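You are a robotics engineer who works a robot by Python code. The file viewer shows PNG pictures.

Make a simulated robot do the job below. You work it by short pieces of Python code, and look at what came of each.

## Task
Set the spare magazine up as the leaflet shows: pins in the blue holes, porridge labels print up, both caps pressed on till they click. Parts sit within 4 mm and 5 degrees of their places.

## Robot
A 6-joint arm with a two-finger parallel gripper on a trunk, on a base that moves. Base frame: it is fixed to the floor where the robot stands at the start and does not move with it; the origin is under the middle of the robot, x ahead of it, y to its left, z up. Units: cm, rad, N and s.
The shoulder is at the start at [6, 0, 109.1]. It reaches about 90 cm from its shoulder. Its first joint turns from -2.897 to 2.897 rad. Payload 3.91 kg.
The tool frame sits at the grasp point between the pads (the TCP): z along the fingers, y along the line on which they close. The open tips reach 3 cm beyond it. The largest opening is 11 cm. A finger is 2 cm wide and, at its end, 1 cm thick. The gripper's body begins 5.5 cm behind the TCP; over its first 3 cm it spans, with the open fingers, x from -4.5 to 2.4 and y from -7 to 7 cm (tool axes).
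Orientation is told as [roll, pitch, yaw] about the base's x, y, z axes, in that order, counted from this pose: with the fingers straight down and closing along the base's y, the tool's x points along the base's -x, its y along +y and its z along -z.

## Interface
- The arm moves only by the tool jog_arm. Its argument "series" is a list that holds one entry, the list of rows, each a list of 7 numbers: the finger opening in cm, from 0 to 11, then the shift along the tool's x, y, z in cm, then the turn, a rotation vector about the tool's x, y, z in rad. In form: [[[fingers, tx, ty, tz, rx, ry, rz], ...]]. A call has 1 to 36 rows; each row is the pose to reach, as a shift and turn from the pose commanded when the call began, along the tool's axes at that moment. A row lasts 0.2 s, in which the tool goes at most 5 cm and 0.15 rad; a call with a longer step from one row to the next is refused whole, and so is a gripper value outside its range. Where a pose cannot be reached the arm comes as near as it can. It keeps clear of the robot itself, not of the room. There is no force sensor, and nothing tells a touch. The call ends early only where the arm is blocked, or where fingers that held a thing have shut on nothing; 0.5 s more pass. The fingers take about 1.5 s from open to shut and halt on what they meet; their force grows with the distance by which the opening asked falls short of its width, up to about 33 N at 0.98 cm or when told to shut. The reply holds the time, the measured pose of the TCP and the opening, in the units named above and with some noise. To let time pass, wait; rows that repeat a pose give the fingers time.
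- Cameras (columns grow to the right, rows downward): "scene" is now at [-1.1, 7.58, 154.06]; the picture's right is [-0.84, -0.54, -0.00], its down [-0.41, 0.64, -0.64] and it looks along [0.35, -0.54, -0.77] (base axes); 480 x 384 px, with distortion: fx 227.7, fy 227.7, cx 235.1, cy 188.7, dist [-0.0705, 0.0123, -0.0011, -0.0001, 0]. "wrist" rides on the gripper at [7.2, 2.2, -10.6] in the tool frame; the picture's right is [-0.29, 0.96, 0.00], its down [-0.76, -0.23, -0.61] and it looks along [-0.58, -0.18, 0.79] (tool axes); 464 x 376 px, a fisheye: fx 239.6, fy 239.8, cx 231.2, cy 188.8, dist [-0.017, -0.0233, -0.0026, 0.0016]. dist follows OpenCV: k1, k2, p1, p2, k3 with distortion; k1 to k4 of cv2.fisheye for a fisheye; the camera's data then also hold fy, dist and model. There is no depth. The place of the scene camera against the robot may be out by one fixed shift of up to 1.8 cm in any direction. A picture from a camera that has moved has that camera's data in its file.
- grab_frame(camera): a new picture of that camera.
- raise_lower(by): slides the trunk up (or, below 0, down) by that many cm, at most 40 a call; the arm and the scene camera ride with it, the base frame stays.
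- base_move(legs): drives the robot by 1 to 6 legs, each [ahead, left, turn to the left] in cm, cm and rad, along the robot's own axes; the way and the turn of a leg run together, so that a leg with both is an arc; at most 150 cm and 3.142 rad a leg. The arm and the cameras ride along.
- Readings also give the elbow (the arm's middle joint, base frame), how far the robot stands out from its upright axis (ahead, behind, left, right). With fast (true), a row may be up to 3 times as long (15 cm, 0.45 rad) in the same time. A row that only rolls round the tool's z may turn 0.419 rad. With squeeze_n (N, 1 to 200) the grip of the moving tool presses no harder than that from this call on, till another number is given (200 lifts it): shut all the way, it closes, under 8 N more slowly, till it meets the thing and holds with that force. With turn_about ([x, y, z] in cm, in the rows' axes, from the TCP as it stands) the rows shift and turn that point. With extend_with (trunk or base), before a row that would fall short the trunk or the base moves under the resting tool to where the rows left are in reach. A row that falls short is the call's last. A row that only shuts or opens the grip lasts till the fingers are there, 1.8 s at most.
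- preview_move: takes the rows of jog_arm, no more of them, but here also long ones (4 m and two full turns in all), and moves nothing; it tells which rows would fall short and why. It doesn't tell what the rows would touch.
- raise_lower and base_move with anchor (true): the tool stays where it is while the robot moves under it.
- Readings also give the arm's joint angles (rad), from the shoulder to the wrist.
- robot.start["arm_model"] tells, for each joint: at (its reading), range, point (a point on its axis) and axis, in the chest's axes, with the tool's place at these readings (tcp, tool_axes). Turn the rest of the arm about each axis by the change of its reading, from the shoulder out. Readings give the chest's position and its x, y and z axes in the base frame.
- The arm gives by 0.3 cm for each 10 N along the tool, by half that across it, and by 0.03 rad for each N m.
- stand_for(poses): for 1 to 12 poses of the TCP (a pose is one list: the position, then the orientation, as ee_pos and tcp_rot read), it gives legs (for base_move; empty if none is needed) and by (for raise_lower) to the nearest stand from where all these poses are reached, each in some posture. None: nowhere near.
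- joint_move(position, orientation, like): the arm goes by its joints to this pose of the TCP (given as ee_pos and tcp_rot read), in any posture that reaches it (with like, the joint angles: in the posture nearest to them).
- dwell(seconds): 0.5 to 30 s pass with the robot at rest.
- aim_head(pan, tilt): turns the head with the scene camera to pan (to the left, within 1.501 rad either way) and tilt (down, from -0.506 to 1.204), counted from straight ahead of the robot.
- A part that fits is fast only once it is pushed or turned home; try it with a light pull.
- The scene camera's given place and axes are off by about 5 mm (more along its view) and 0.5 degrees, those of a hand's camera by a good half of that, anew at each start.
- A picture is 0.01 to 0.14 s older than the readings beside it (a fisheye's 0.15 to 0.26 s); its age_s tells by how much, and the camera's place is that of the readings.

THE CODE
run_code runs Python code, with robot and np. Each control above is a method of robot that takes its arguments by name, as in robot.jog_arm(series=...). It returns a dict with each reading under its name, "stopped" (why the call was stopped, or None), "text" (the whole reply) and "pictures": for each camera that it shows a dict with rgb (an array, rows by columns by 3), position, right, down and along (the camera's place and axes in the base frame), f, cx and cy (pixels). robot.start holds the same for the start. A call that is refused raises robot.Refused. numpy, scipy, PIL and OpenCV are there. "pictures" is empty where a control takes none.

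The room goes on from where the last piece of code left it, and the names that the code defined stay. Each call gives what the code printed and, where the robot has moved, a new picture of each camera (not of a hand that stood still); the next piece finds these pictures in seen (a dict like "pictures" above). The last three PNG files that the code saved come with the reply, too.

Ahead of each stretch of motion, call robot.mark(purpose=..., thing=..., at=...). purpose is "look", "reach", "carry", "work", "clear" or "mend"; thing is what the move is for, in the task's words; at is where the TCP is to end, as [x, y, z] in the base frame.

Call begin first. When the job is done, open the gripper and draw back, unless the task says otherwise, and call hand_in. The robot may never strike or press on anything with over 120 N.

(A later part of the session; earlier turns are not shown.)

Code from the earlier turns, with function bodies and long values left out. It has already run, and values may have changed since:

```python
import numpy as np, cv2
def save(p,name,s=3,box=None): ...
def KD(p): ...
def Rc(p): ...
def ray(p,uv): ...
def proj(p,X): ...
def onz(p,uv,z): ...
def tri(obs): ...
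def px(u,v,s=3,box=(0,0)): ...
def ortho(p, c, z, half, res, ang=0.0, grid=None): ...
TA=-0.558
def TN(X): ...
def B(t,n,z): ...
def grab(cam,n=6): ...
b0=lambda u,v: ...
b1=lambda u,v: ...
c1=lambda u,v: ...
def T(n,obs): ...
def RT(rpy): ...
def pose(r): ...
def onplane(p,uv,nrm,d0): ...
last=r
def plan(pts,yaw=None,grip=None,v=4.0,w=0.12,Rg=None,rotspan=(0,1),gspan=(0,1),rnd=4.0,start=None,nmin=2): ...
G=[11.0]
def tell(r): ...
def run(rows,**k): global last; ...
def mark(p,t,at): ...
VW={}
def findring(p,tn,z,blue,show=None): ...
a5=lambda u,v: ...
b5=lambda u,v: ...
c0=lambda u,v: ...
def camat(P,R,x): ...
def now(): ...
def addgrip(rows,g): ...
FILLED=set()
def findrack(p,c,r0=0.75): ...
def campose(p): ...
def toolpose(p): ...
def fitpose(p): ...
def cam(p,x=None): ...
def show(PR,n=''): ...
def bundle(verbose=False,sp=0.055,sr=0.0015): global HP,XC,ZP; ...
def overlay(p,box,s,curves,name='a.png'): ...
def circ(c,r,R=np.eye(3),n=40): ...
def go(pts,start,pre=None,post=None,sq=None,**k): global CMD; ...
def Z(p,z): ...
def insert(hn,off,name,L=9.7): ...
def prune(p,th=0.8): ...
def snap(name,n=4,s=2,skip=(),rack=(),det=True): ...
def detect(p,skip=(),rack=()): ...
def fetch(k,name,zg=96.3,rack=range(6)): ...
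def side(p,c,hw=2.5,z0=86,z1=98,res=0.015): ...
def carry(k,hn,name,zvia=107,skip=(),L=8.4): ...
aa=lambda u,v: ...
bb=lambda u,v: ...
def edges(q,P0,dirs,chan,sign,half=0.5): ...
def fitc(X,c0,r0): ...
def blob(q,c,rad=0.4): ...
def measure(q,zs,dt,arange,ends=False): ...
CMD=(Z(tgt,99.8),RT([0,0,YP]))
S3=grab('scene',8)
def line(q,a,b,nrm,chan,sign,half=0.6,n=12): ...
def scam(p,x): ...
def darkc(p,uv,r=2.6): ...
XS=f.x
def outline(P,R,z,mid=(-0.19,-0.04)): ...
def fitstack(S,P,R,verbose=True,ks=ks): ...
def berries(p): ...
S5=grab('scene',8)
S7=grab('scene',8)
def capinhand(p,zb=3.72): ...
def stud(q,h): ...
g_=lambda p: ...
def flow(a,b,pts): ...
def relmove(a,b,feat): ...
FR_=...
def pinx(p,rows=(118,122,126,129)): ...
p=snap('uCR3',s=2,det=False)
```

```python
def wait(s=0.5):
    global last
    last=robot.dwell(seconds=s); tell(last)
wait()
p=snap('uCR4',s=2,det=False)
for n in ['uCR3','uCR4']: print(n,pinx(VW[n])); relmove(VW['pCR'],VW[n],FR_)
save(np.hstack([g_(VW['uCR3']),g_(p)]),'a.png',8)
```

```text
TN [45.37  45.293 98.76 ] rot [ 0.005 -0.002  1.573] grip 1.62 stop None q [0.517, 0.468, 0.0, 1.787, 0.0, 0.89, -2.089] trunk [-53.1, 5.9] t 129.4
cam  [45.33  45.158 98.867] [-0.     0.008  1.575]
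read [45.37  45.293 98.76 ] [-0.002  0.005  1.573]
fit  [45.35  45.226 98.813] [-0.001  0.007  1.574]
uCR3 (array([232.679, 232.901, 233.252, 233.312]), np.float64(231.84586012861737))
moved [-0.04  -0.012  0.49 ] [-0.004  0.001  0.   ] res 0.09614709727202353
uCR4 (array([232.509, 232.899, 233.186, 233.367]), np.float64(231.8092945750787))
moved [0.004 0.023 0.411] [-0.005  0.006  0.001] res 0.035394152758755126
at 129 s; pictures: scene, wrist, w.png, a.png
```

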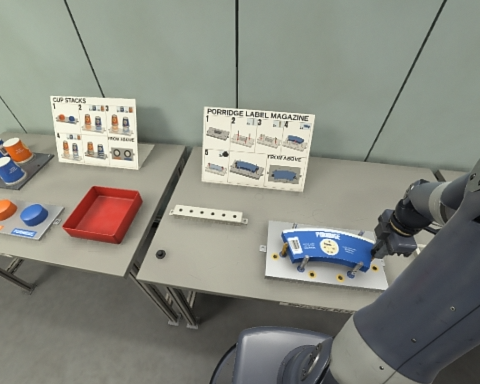

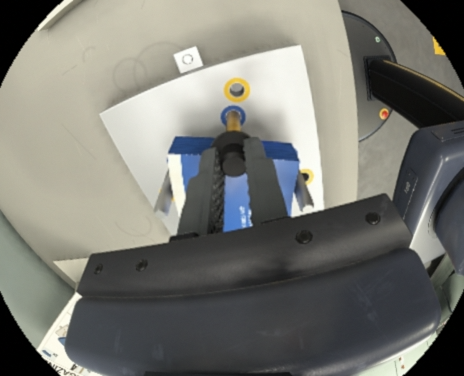

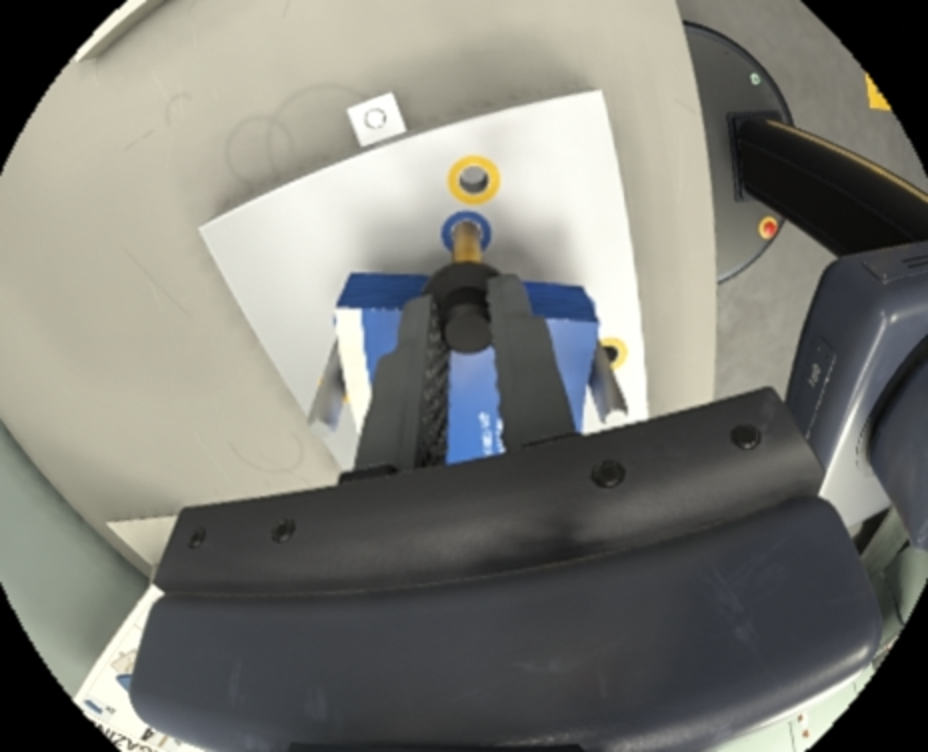

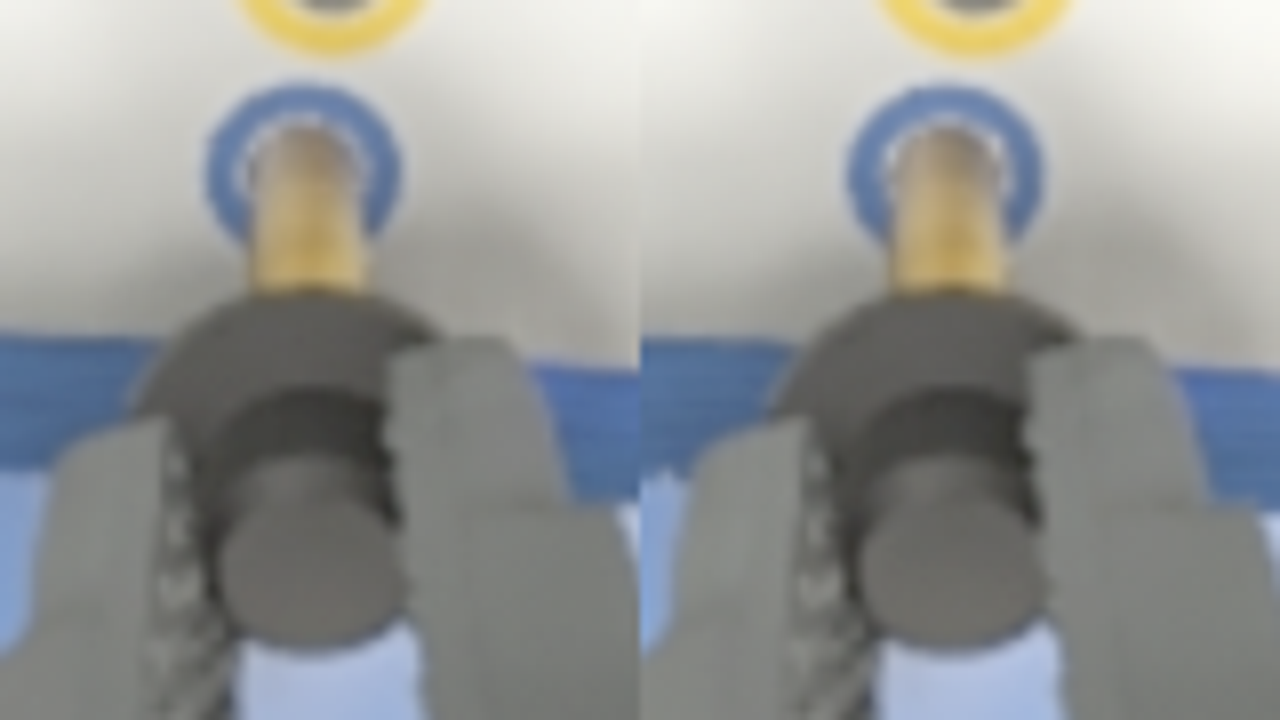

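```python
go([Z(CMD[0]+B(0,-0.08,0),96.9)],CMD,v=0.5)
p=snap('pCR3',s=2,det=False); ch=capinhand(p); relmove(VW['pCR'],p,FR_); print(pinx(p))
```

```text
rows 6
TN [45.49  45.251 98.15 ] rot [-0.001  0.002  1.573] grip 1.62 stop None q [0.515, 0.483, 0.0, 1.792, -0.002, 0.866, -2.086] trunk [-53.1, 5.9] t 130.8
cmd  [45.225 45.34  96.9  ] [0.    0.    1.571]
cam  [45.235 45.325 98.136] [-0.001  0.     1.575]
read [45.49  45.251 98.15 ] [-0.001 -0.002  1.573]
fit  [45.363 45.288 98.143] [-0.001 -0.001  1.574]
flange centre [-0.099 -0.036] knob far edge 0.9069217343384683
moved [-0.022  0.024 -0.179] [-0.002  0.001  0.001] res 0.042365924960449775
(array([233.03 , 233.233, 233.252, 233.395]), np.float64(233.4771589991929))
at 131 s; pictures: scene, wrist, w.png
```

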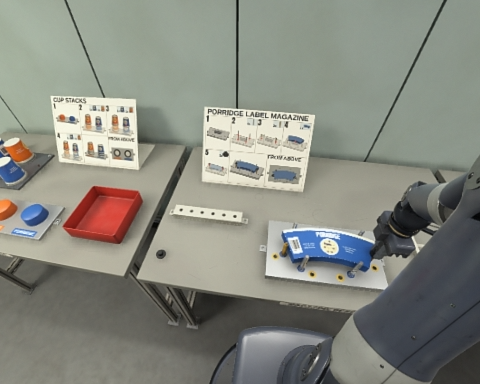

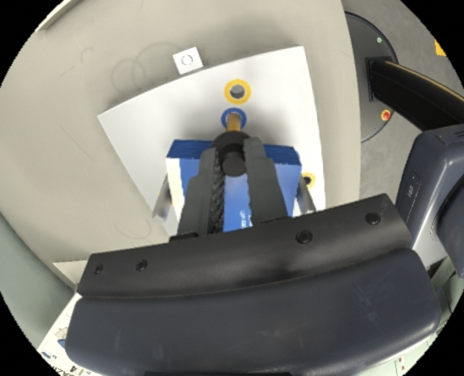

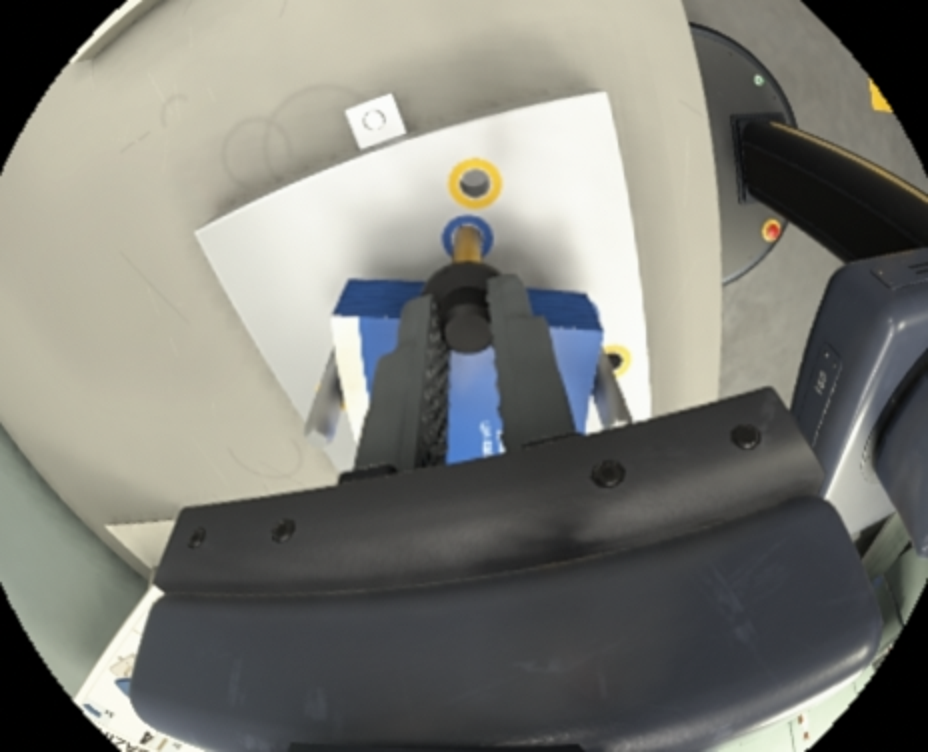

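```python
Sn=grab('scene',4); cap1=onz(scam(Sn,XS),darkc(Sn,b1(175,817),6),86.3); print(TN(cap1))
g=Z(cap1,89.6); mark('reach','second cap',g)
st=(Z(CMD[0],98.05),CMD[1]); dz=CMD[1].T@(st[0]-CMD[0]); G[0]=3.6
end=Z(g+B(0.0,-0.15,0),93.2)
rows=plan([Z(st[0],103.5),Z(end,102.5),end],yaw=TA,rotspan=(0.1,0.88),rnd=[3,7],v=3.9,start=st)
rows=[[0.,0,0,0,0,0,0],[3.6,0,0,0,0,0,0]]+rows
rows=[[r_[0]]+[float(a+b) for a,b in zip(r_[1:4],dz)]+r_[4:] for r_ in rows]; print(len(rows))
run(rows); CMD=(end,RT([0,0,TA]))
p=snap('hC1',det=False,s=2); q=cam(p)
im,invC=ortho(q,g,86.25,4,0.01,TA); save(im,'a.png',1)
```

```text
[-19.329  40.206  86.3  ]
28
TN [-19.307  40.017  93.41 ] rot [0.002 0.003 0.002] grip 3.63 stop None q [-1.028, 0.895, 0.0, 1.229, 0.003, 1.016, 1.023] trunk [-53.1, 5.9] t 137.1
cam  [-19.398  40.021  93.451] [0.    0.001 0.005]
read [-19.307  40.017  93.41 ] [-0.003  0.002  0.002]
fit  [-19.353  40.019  93.43 ] [-0.001  0.001  0.004]
at 137 s; pictures: scene, wrist, w.png, a.png
```

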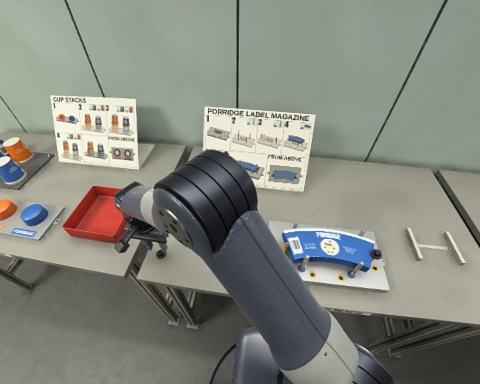

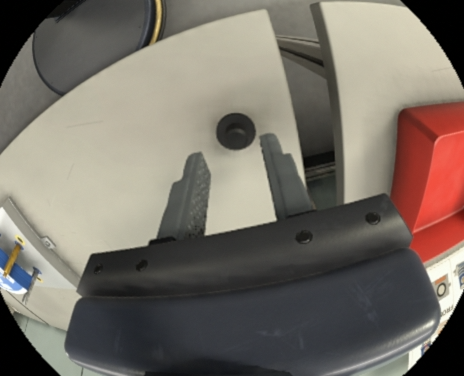

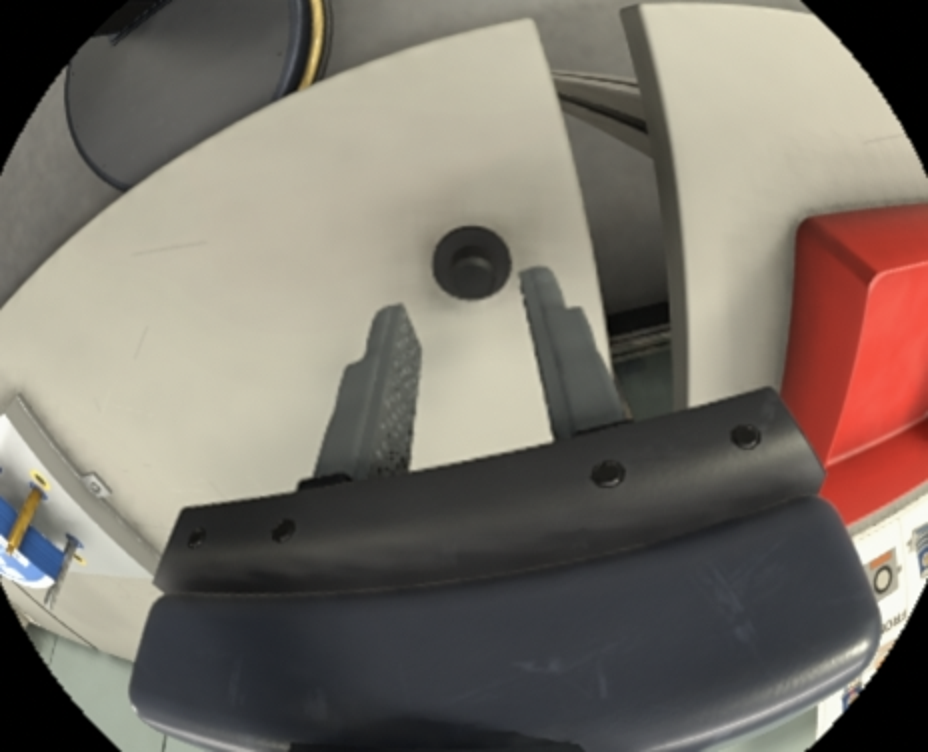

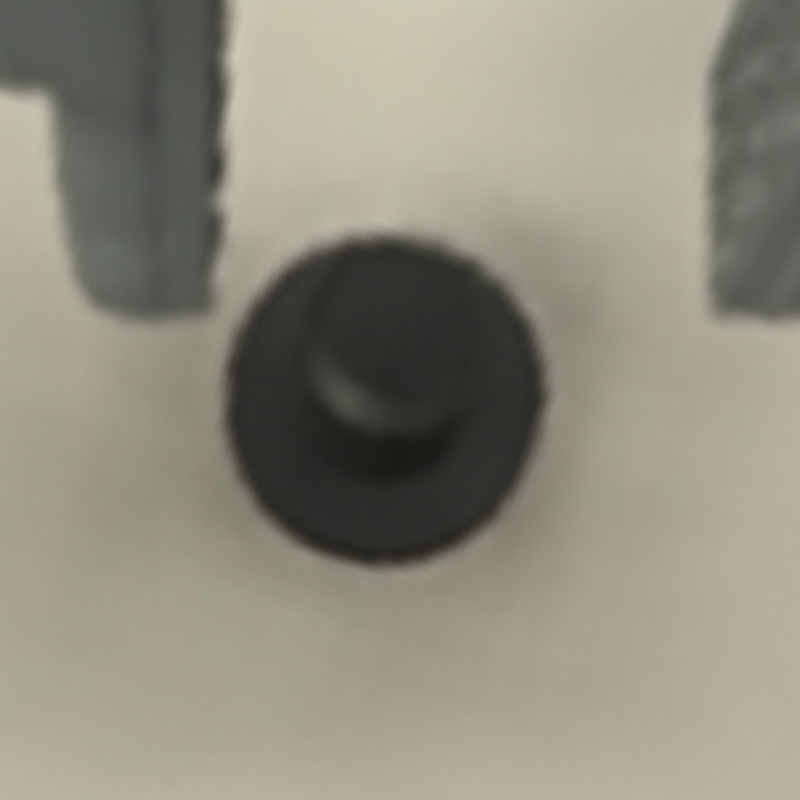

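```python
P,R=fitpose(VW['hC1']); g=Z(invC(386,395),89.62)
go([Z(g,92),g],(P-[0,0,0.04],CMD[1]),grip=2.7,gspan=(0,0.5),post=0,rnd=1,v=1.2)
p=snap('gC1',det=False,s=2); P,R=fitpose(p); capinhand(p,P[2]-85.88)
save(np.hstack([g_(VW['gC2']),g_(p)]),'a.png',8)
```

```text
rows 6
TN [-19.384  40.311  89.52 ] rot [-0.004  0.005  0.002] grip 1.69 stop None q [-1.025, 0.967, 0.0, 1.225, 0.003, 0.951, 1.021] trunk [-53.1, 5.9] t 138.8
cmd  [-19.469  40.256  89.62 ] [0. 0. 0.]
cam  [-19.405  40.259  89.536] [-0.001 -0.003  0.004]
read [-19.384  40.311  89.52 ] [-0.005 -0.004  0.002]
fit  [-19.395  40.285  89.528] [-0.003 -0.004  0.003]
flange centre [ 0.002 -0.016] knob far edge 0.7016347154432806
at 139 s; pictures: scene, wrist, w.png, a.png
```

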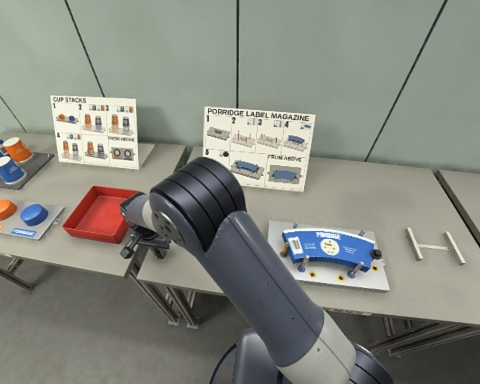

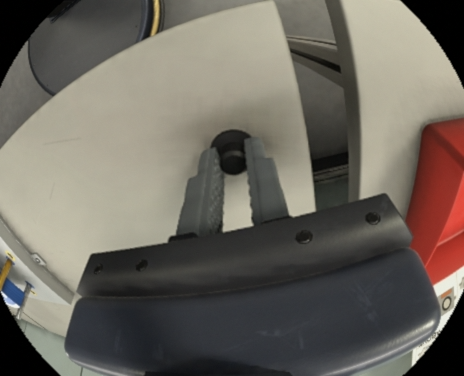

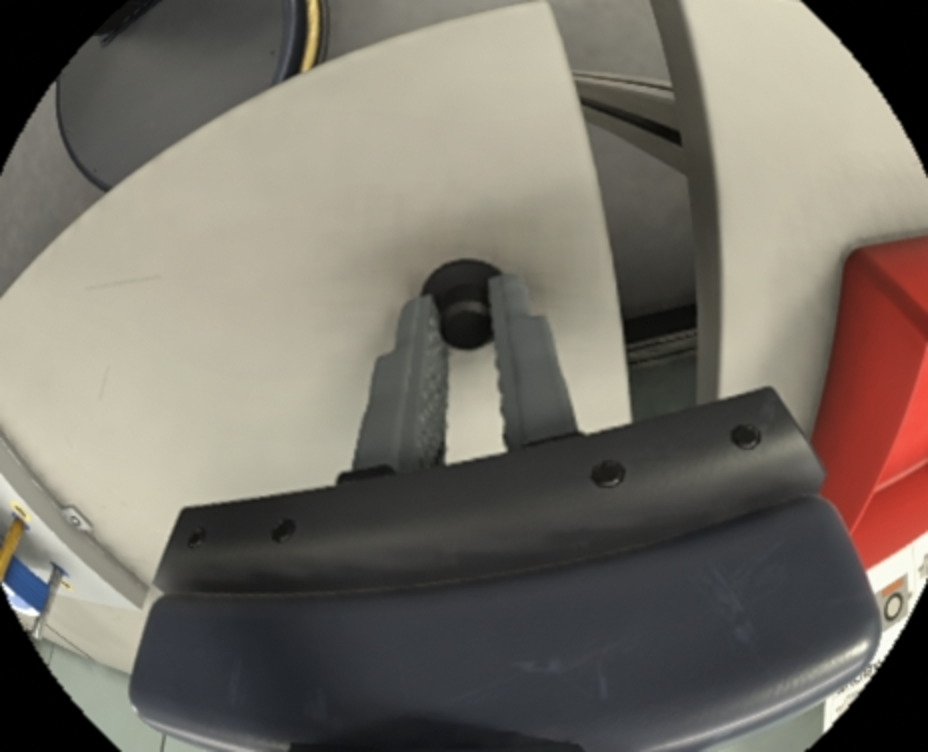

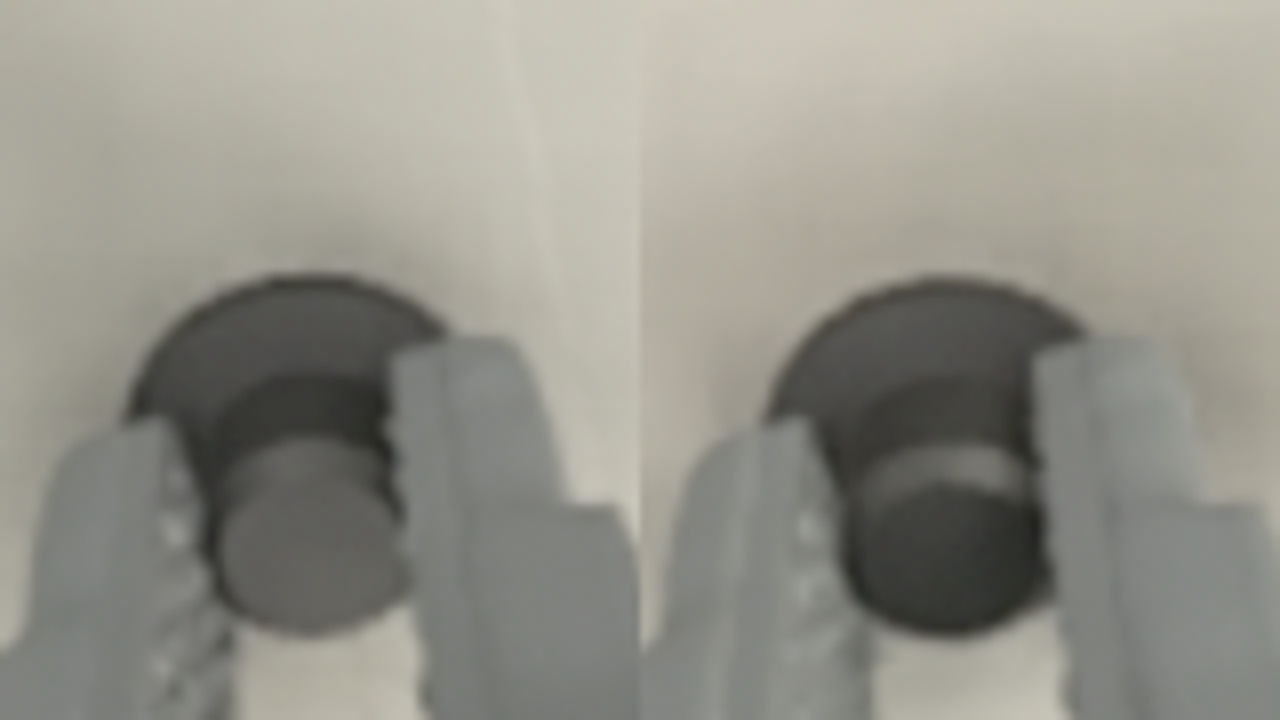

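```python
P,R=fitpose(VW['gC1']); h=Z(HP['L'],104.2)+B(0,0.1,0); mark('carry','second cap to the left brass pin',Z(HP['L'],98.3))
go([Z(P,104.2),h],((P+CMD[0])/2,CMD[1]),rnd=12,v=3.4)
FILLED.discard('L')
p=snap('hCL',s=3,skip=('yBL','yBR','yR')); q=cam(p); P,R=fitpose(p)
ch=capinhand(p,3.66); sc=stud(q,'L'); print('stud - cap',TN(sc-(P+R@ch)))
im,invP=ortho(q,HP['L'],95.6,3,0.008,TA); save(im,'a.png',1)
save(np.hstack([side(q,HP['R']),side(q,HP['FR']),side(q,HP['FL'])]),'b.png',1)
```

```text
rows 20
TN [ 19.745  45.213 104.08 ] rot [-0.004  0.005  0.002] grip 1.69 stop None q [-0.209, 0.264, 0.0, 1.866, 0.0, 1.016, 0.208] trunk [-53.1, 5.9] t 143.2
cmd  [ 19.605  45.122 104.2  ] [0. 0. 0.]
seen ['yL', 'yFL', 'yFR']
pCR 1 rms 0.01 [-0.008 -0.001  0.002] [-0.007  0.052 -0.007]
hCL 3 rms 0.04 [-0.122 -0.045 -0.021] [-0.226  1.214 -0.171]
cam [ 0.166 -0.149  0.129] [-0.747 -4.612 -2.825] rest [88.536  2.418 57.403  0.004 88.571  4.001  0.976  2.958  0.1  ]
cam  [ 19.73   45.136 104.099] [-0.002 -0.002  0.005]
read [ 19.745  45.213 104.08 ] [-0.005 -0.004  0.002]
fit  [ 19.615  45.129 104.069] [-0.004 -0.002  0.003]
flange centre [-0.006 -0.004] knob far edge 0.7082239048282943
shoulder [ 0.029 -0.011  6.164] 0.5305279136227066 0.011988413845781476
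stud - cap [ 0.016 -0.111 -5.709]
at 143 s; pictures: scene, wrist, w.png, a.png, b.png
```

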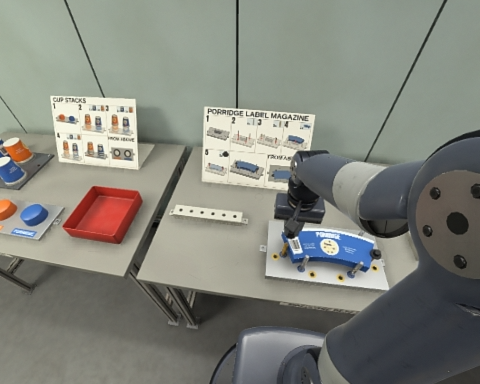

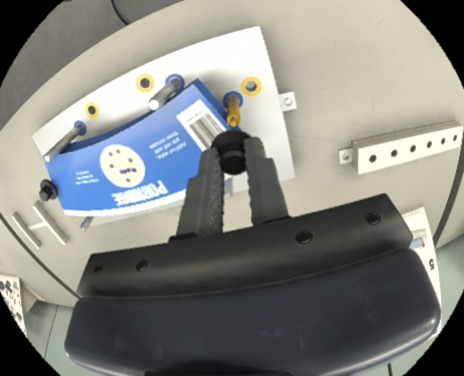

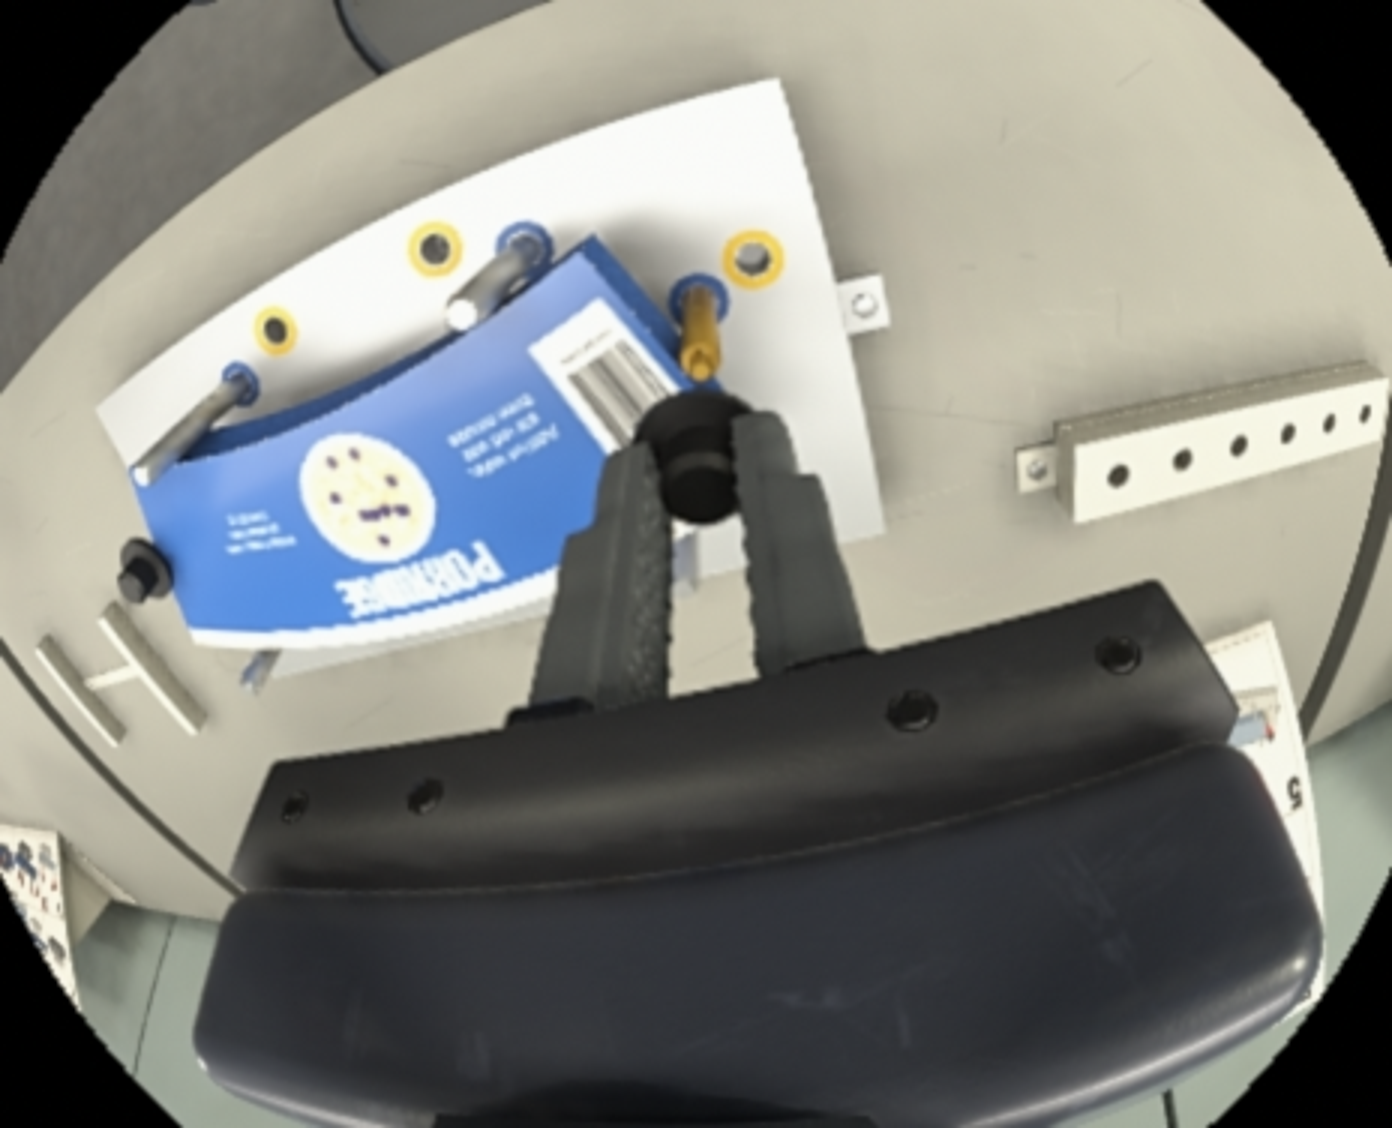

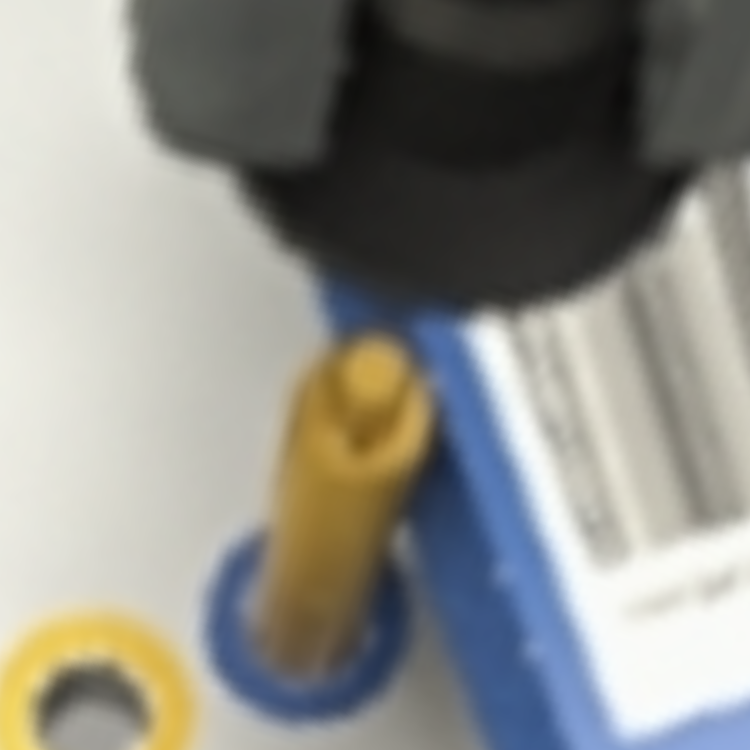

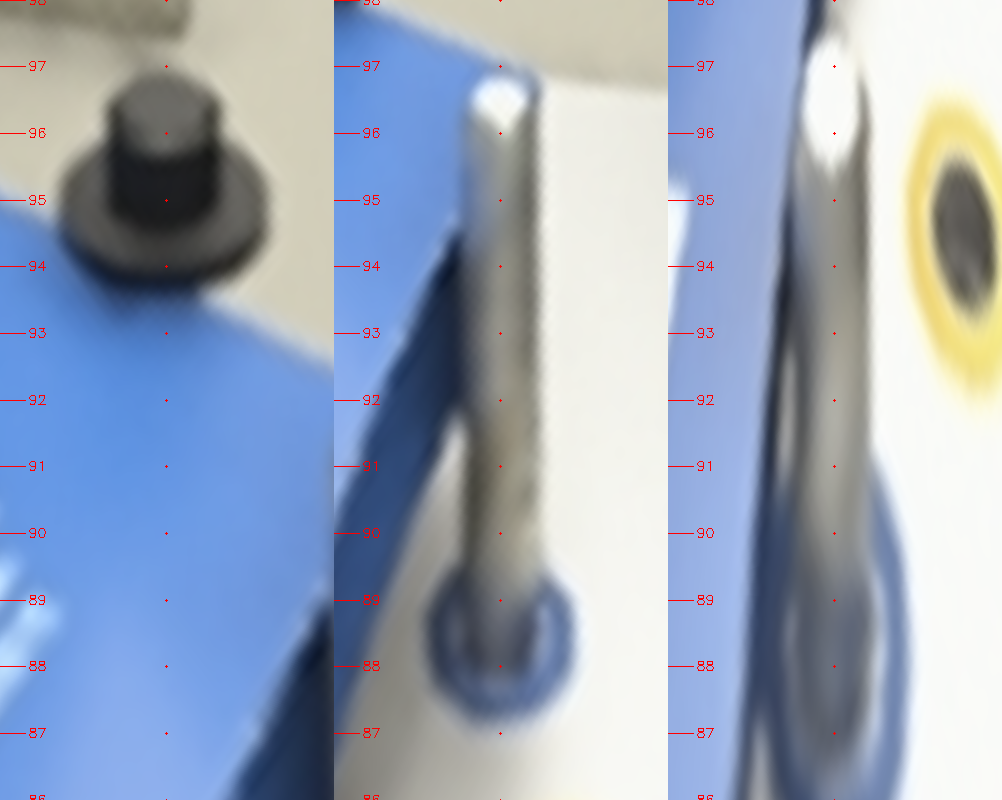

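```python
c=P+B(0.0,-0.08,0)
go([Z(c,102.5),Z(c,99.05)],(P,CMD[1]),rnd=1,v=1.0)
p=snap('iCL',s=2,skip=('yBL','yBR','yR')); q=cam(p); P,R=fitpose(p); ch=capinhand(p,3.66); print('stud - cap',TN(sc-(P+R@ch))); print(pinx(p))
```

```text
rows 7
TN [19.761 44.905 99.2  ] rot [-0.004  0.006  0.002] grip 1.69 stop None q [-0.211, 0.365, 0.0, 1.929, 0.0, 0.852, 0.209] trunk [-53.1, 5.9] t 144.9
cmd  [19.615 45.049 99.05 ] [0. 0. 0.]
seen ['L', 'yL', 'yFL', 'yFR']
hCL 3 rms 0.04 [-0.117 -0.047 -0.025] [-0.249  1.221 -0.201]
iCL 4 rms 0.47 [-0.03   0.061  0.041] [ 0.585  0.341 -0.411]
cam [ 0.168 -0.148  0.128] [-0.743 -4.676 -2.849] rest [88.535  2.418 57.399  0.004 88.571  4.002  0.976  2.958  0.1  ]
dropped ['L']
hCL 3 rms 0.04 [-0.117 -0.047 -0.027] [-0.24   1.227 -0.196]
iCL 3 rms 0.07 [-0.063  0.047  0.052] [0.126 0.016 0.503]
cam [ 0.167 -0.147  0.127] [-0.666 -4.571 -2.883] rest [88.536  2.42  57.399  0.004 88.571  4.002  0.976  2.957  0.101]
cam  [19.722 44.997 99.134] [-0.002 -0.004  0.002]
read [19.761 44.905 99.2  ] [-0.006 -0.004  0.002]
fit  [19.679 44.998 99.219] [-0.004 -0.004  0.003]
flange centre [-0.001 -0.015] knob far edge 0.701162020854423
stud - cap [-0.068  0.026 -0.859]
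(array([235.212, 235.392, 235.52 , 236.197]), np.float64(232.14216281895506))
at 145 s; pictures: scene, wrist, w.png
```

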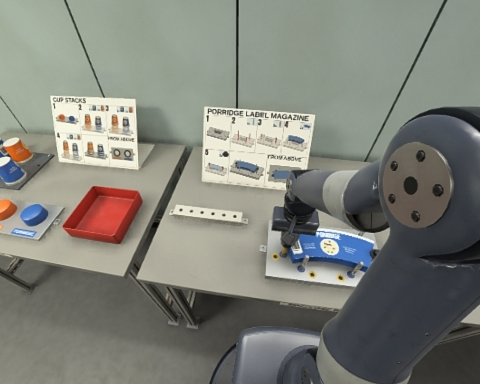

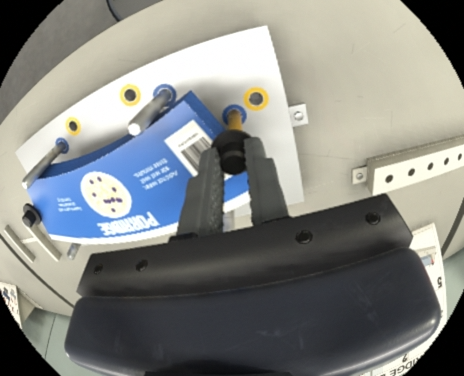

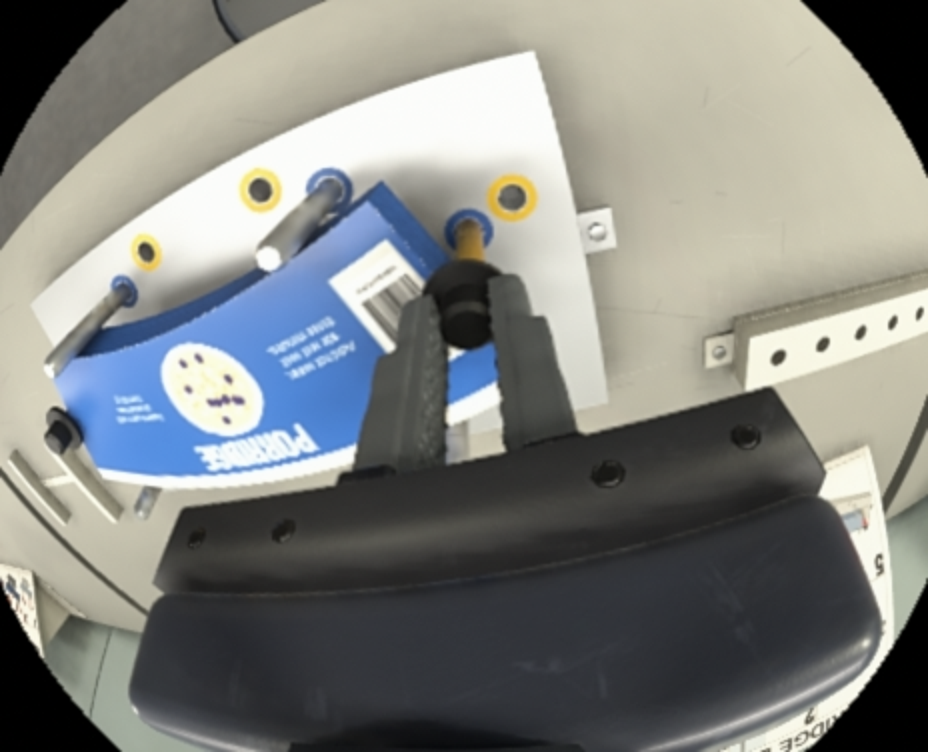

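```python
c=CMD[0]+B(-0.11,0.04,0); mark('work','press the second cap on till it clicks',Z(c,98.1))
go([Z(c,98.98),Z(c,96.7)],CMD,rnd=0.08,v=0.35)
FILLED.add('L')
p=snap('pCL',s=2,skip=('yBL','yBR','yR')); P,R=fitpose(p); ch=capinhand(p,3.66); print('stud - cap',TN(sc-(P+R@ch))); print(pinx(p))
save(np.hstack([g_(VW['iCL']),g_(p)]),'a.png',8)
```

```text
rows 10
TN [19.558 45.002 98.2  ] rot [-0.005 -0.007  0.003] grip 1.69 stop None q [-0.218, 0.391, 0.0, 1.934, -0.005, 0.813, 0.22] trunk [-53.1, 5.9] t 147.0
cmd  [19.505 45.089 96.7  ] [0. 0. 0.]
seen ['yL', 'yFL', 'yFR']
iCL 3 rms 0.07 [-0.065  0.048  0.055] [ 0.111 -0.     0.564]
pCL 3 rms 0.06 [ 0.027 -0.012 -0.028] [ 0.069  0.245 -0.89 ]
cam [ 0.167 -0.148  0.128] [-0.727 -4.594 -2.841] rest [88.537  2.419 57.401  0.004 88.572  4.002  0.976  2.957  0.1  ]
cam  [19.43  45.195 98.202] [ 0.007 -0.004  0.005]
read [19.558 45.002 98.2  ] [ 0.007 -0.005  0.003]
fit  [19.521 45.087 98.173] [ 0.007 -0.004  0.003]
flange centre [-0.06  -0.048] knob far edge 0.8422376966192194
stud - cap [ 0.057 -0.163  0.186]
(array([233.215, 233.199, 233.364, 233.406]), np.float64(234.52437810945273))
at 147 s; pictures: scene, wrist, w.png, a.png
```

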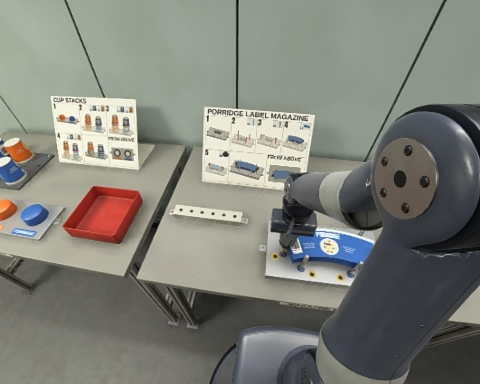

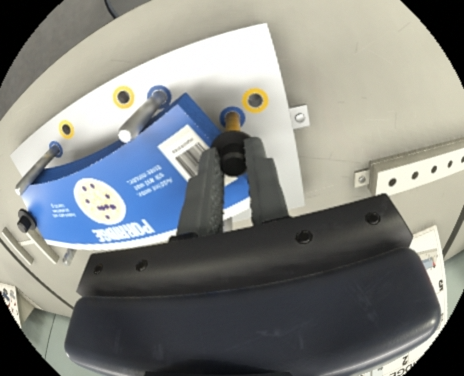

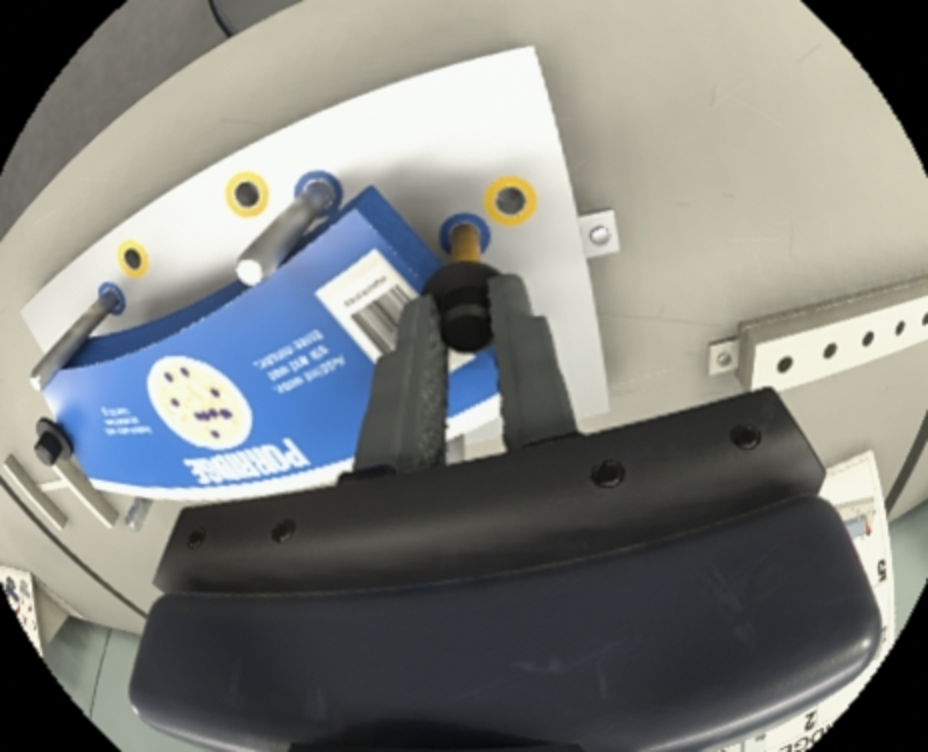

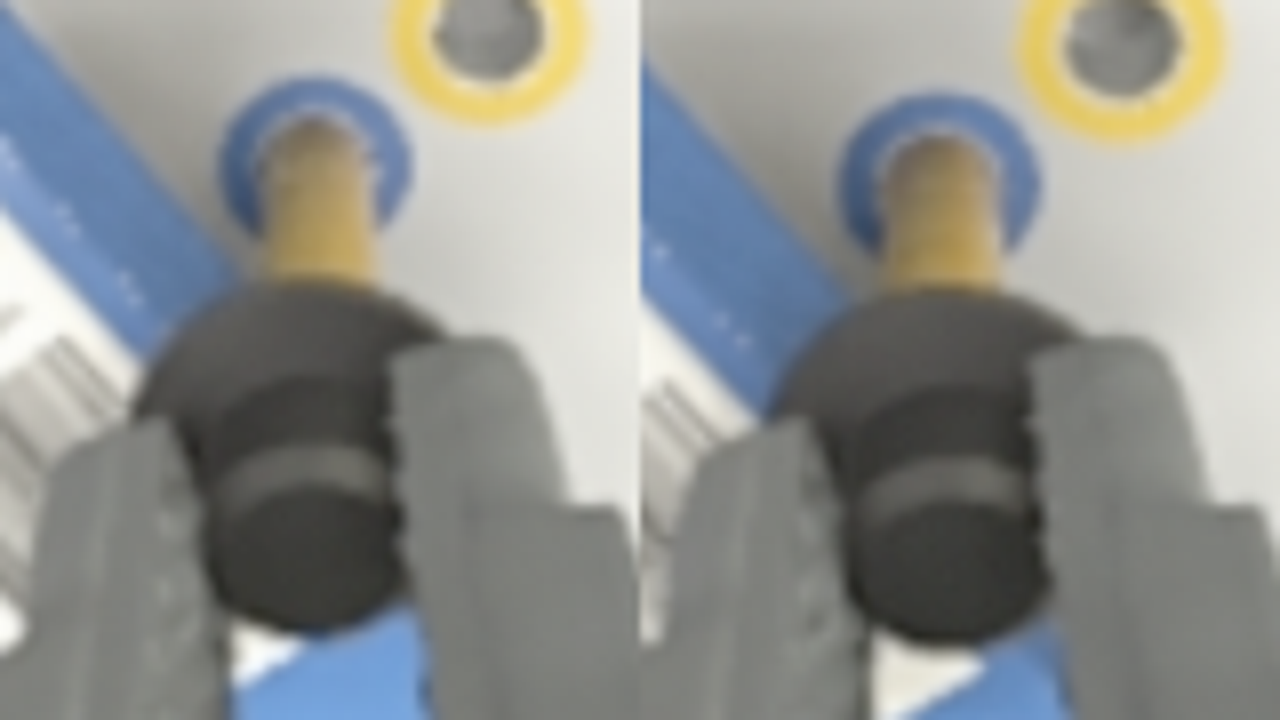

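```python
mark('work','light pull on the second cap',Z(CMD[0],99.35))
go([Z(CMD[0]+B(0.09,0,0),99.4)],CMD,v=0.6)
p=snap('uCL',s=2,skip=('yBL','yBR','yR')); P,R=fitpose(p); ch=capinhand(p,3.66); print('stud - cap',TN(sc-(P+R@ch))); print(pinx(p))
save(np.hstack([g_(VW['iCL']),g_(VW['pCL']),g_(p)]),'a.png',6)
Sn=grab('scene',8); save(Sn,'b.png',14,(262,220,322,275))
```

```text
rows 7
TN [19.642 45.113 99.45 ] rot [0.001 0.003 0.003] grip 1.69 stop None q [-0.211, 0.356, 0.0, 1.925, 0.003, 0.86, 0.206] trunk [-53.1, 5.9] t 148.8
cmd  [19.595 45.089 99.4  ] [0. 0. 0.]
seen ['yL', 'yFL', 'yFR']
pCL 3 rms 0.05 [ 0.024 -0.012 -0.025] [ 0.057  0.245 -0.892]
uCL 3 rms 0.03 [ 0.024  0.005 -0.022] [ 0.117 -0.021  0.005]
cam [ 0.167 -0.149  0.128] [-0.758 -4.629 -2.84 ] rest [88.537  2.418 57.401  0.004 88.572  4.001  0.976  2.957  0.1  ]
cam  [19.537 45.041 99.447] [-0.     0.001  0.003]
read [19.642 45.113 99.45 ] [-0.003  0.001  0.003]
fit  [19.614 45.082 99.427] [-0.001  0.001  0.003]
flange centre [-0.062 -0.045] knob far edge 0.8236912786217978
stud - cap [-0.015 -0.129 -1.067]
(array([233.255, 233.541, 233.737, 233.948]), np.float64(232.22861518267337))
at 149 s; pictures: scene, wrist, w.png, a.png, b.png
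```

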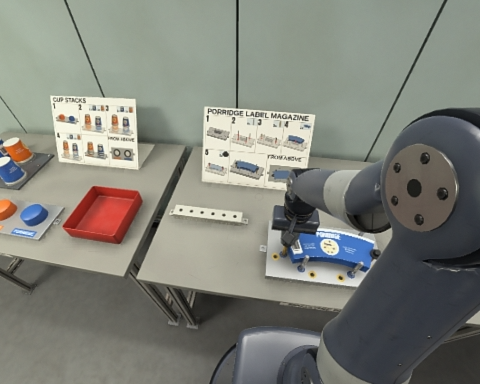

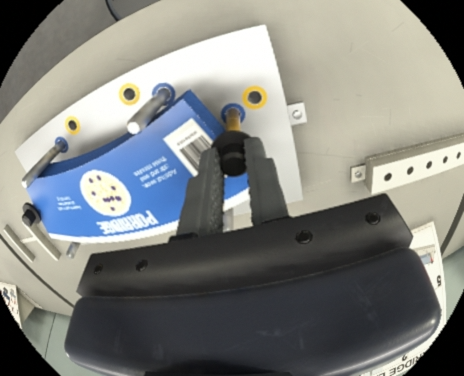

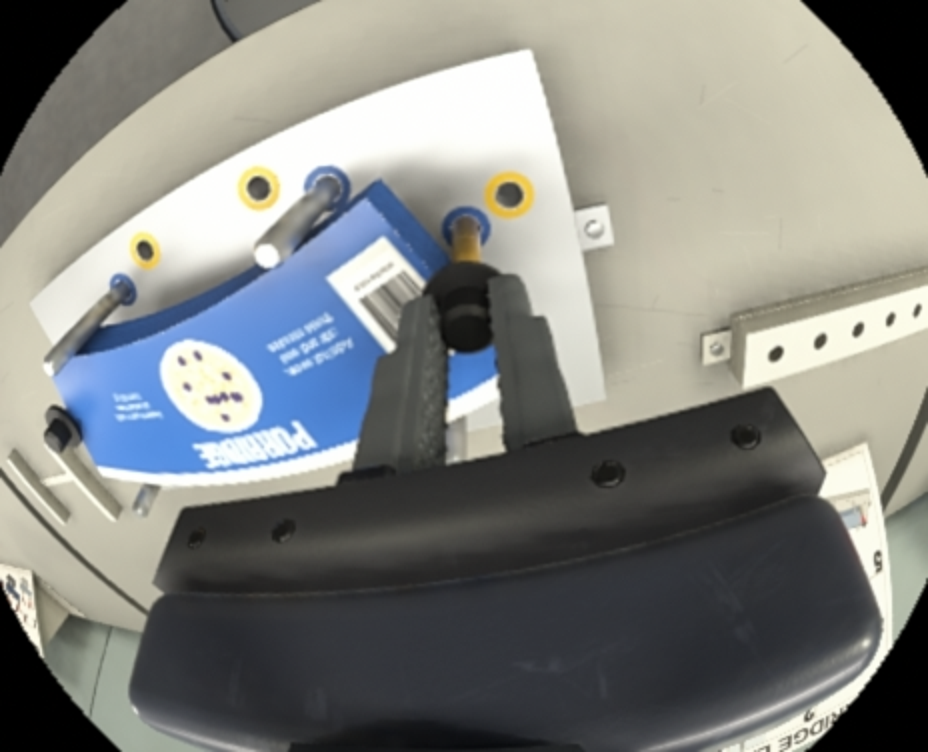

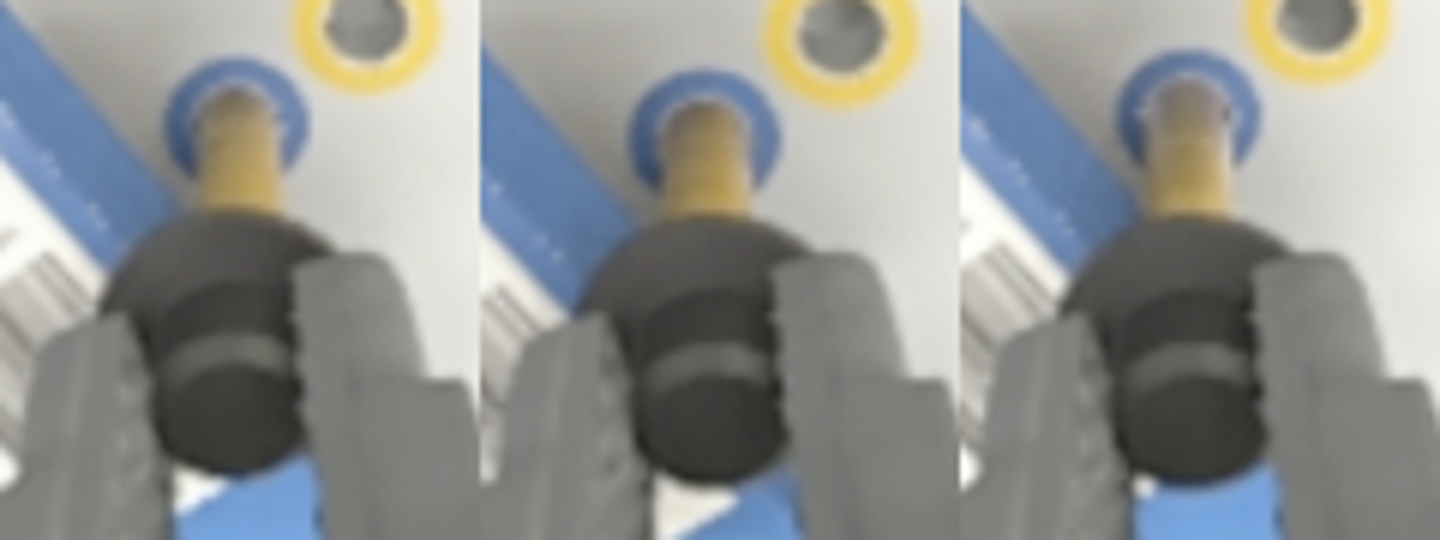

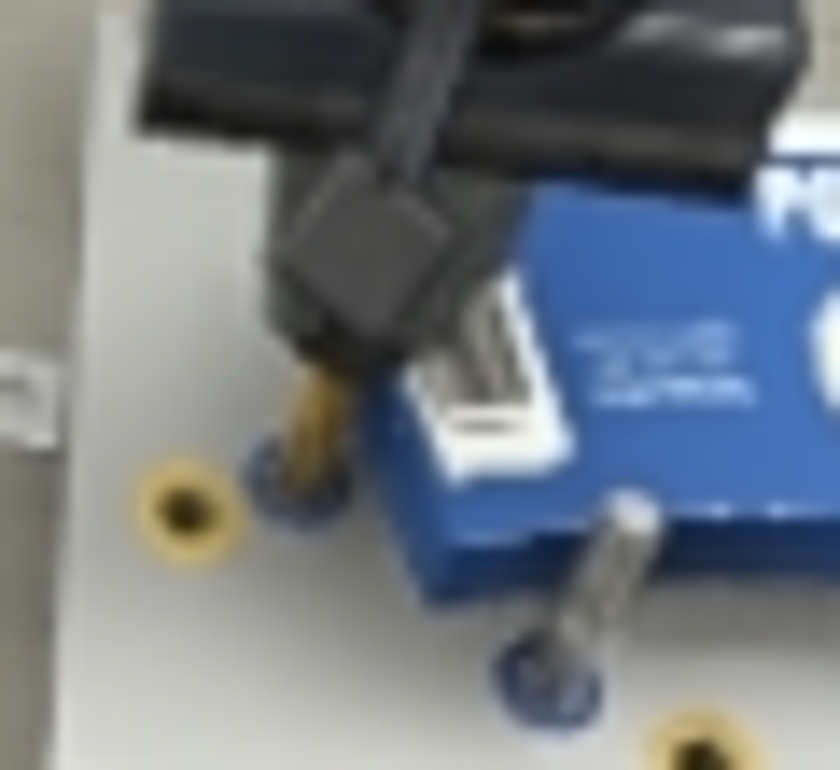

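```python
ims=[VW[n]['rgb'][98:138,215:251] for n in ['dL','iCL','pCL','uCL','hL']]
ims2=[VW[n]['rgb'][98:138,215:251] for n in ['iCR','pCR2','uCR3','uCR4','pCR3']]
save(np.vstack([np.hstack(ims),np.hstack(ims2)]),'a.png',8)
save(np.hstack([S_['rgb'][238:262,272:296] for S_ in (S3,S5,S7,Sn)]),'b.png',15)
```

```text
at 149 s; pictures: a.png, b.png
```

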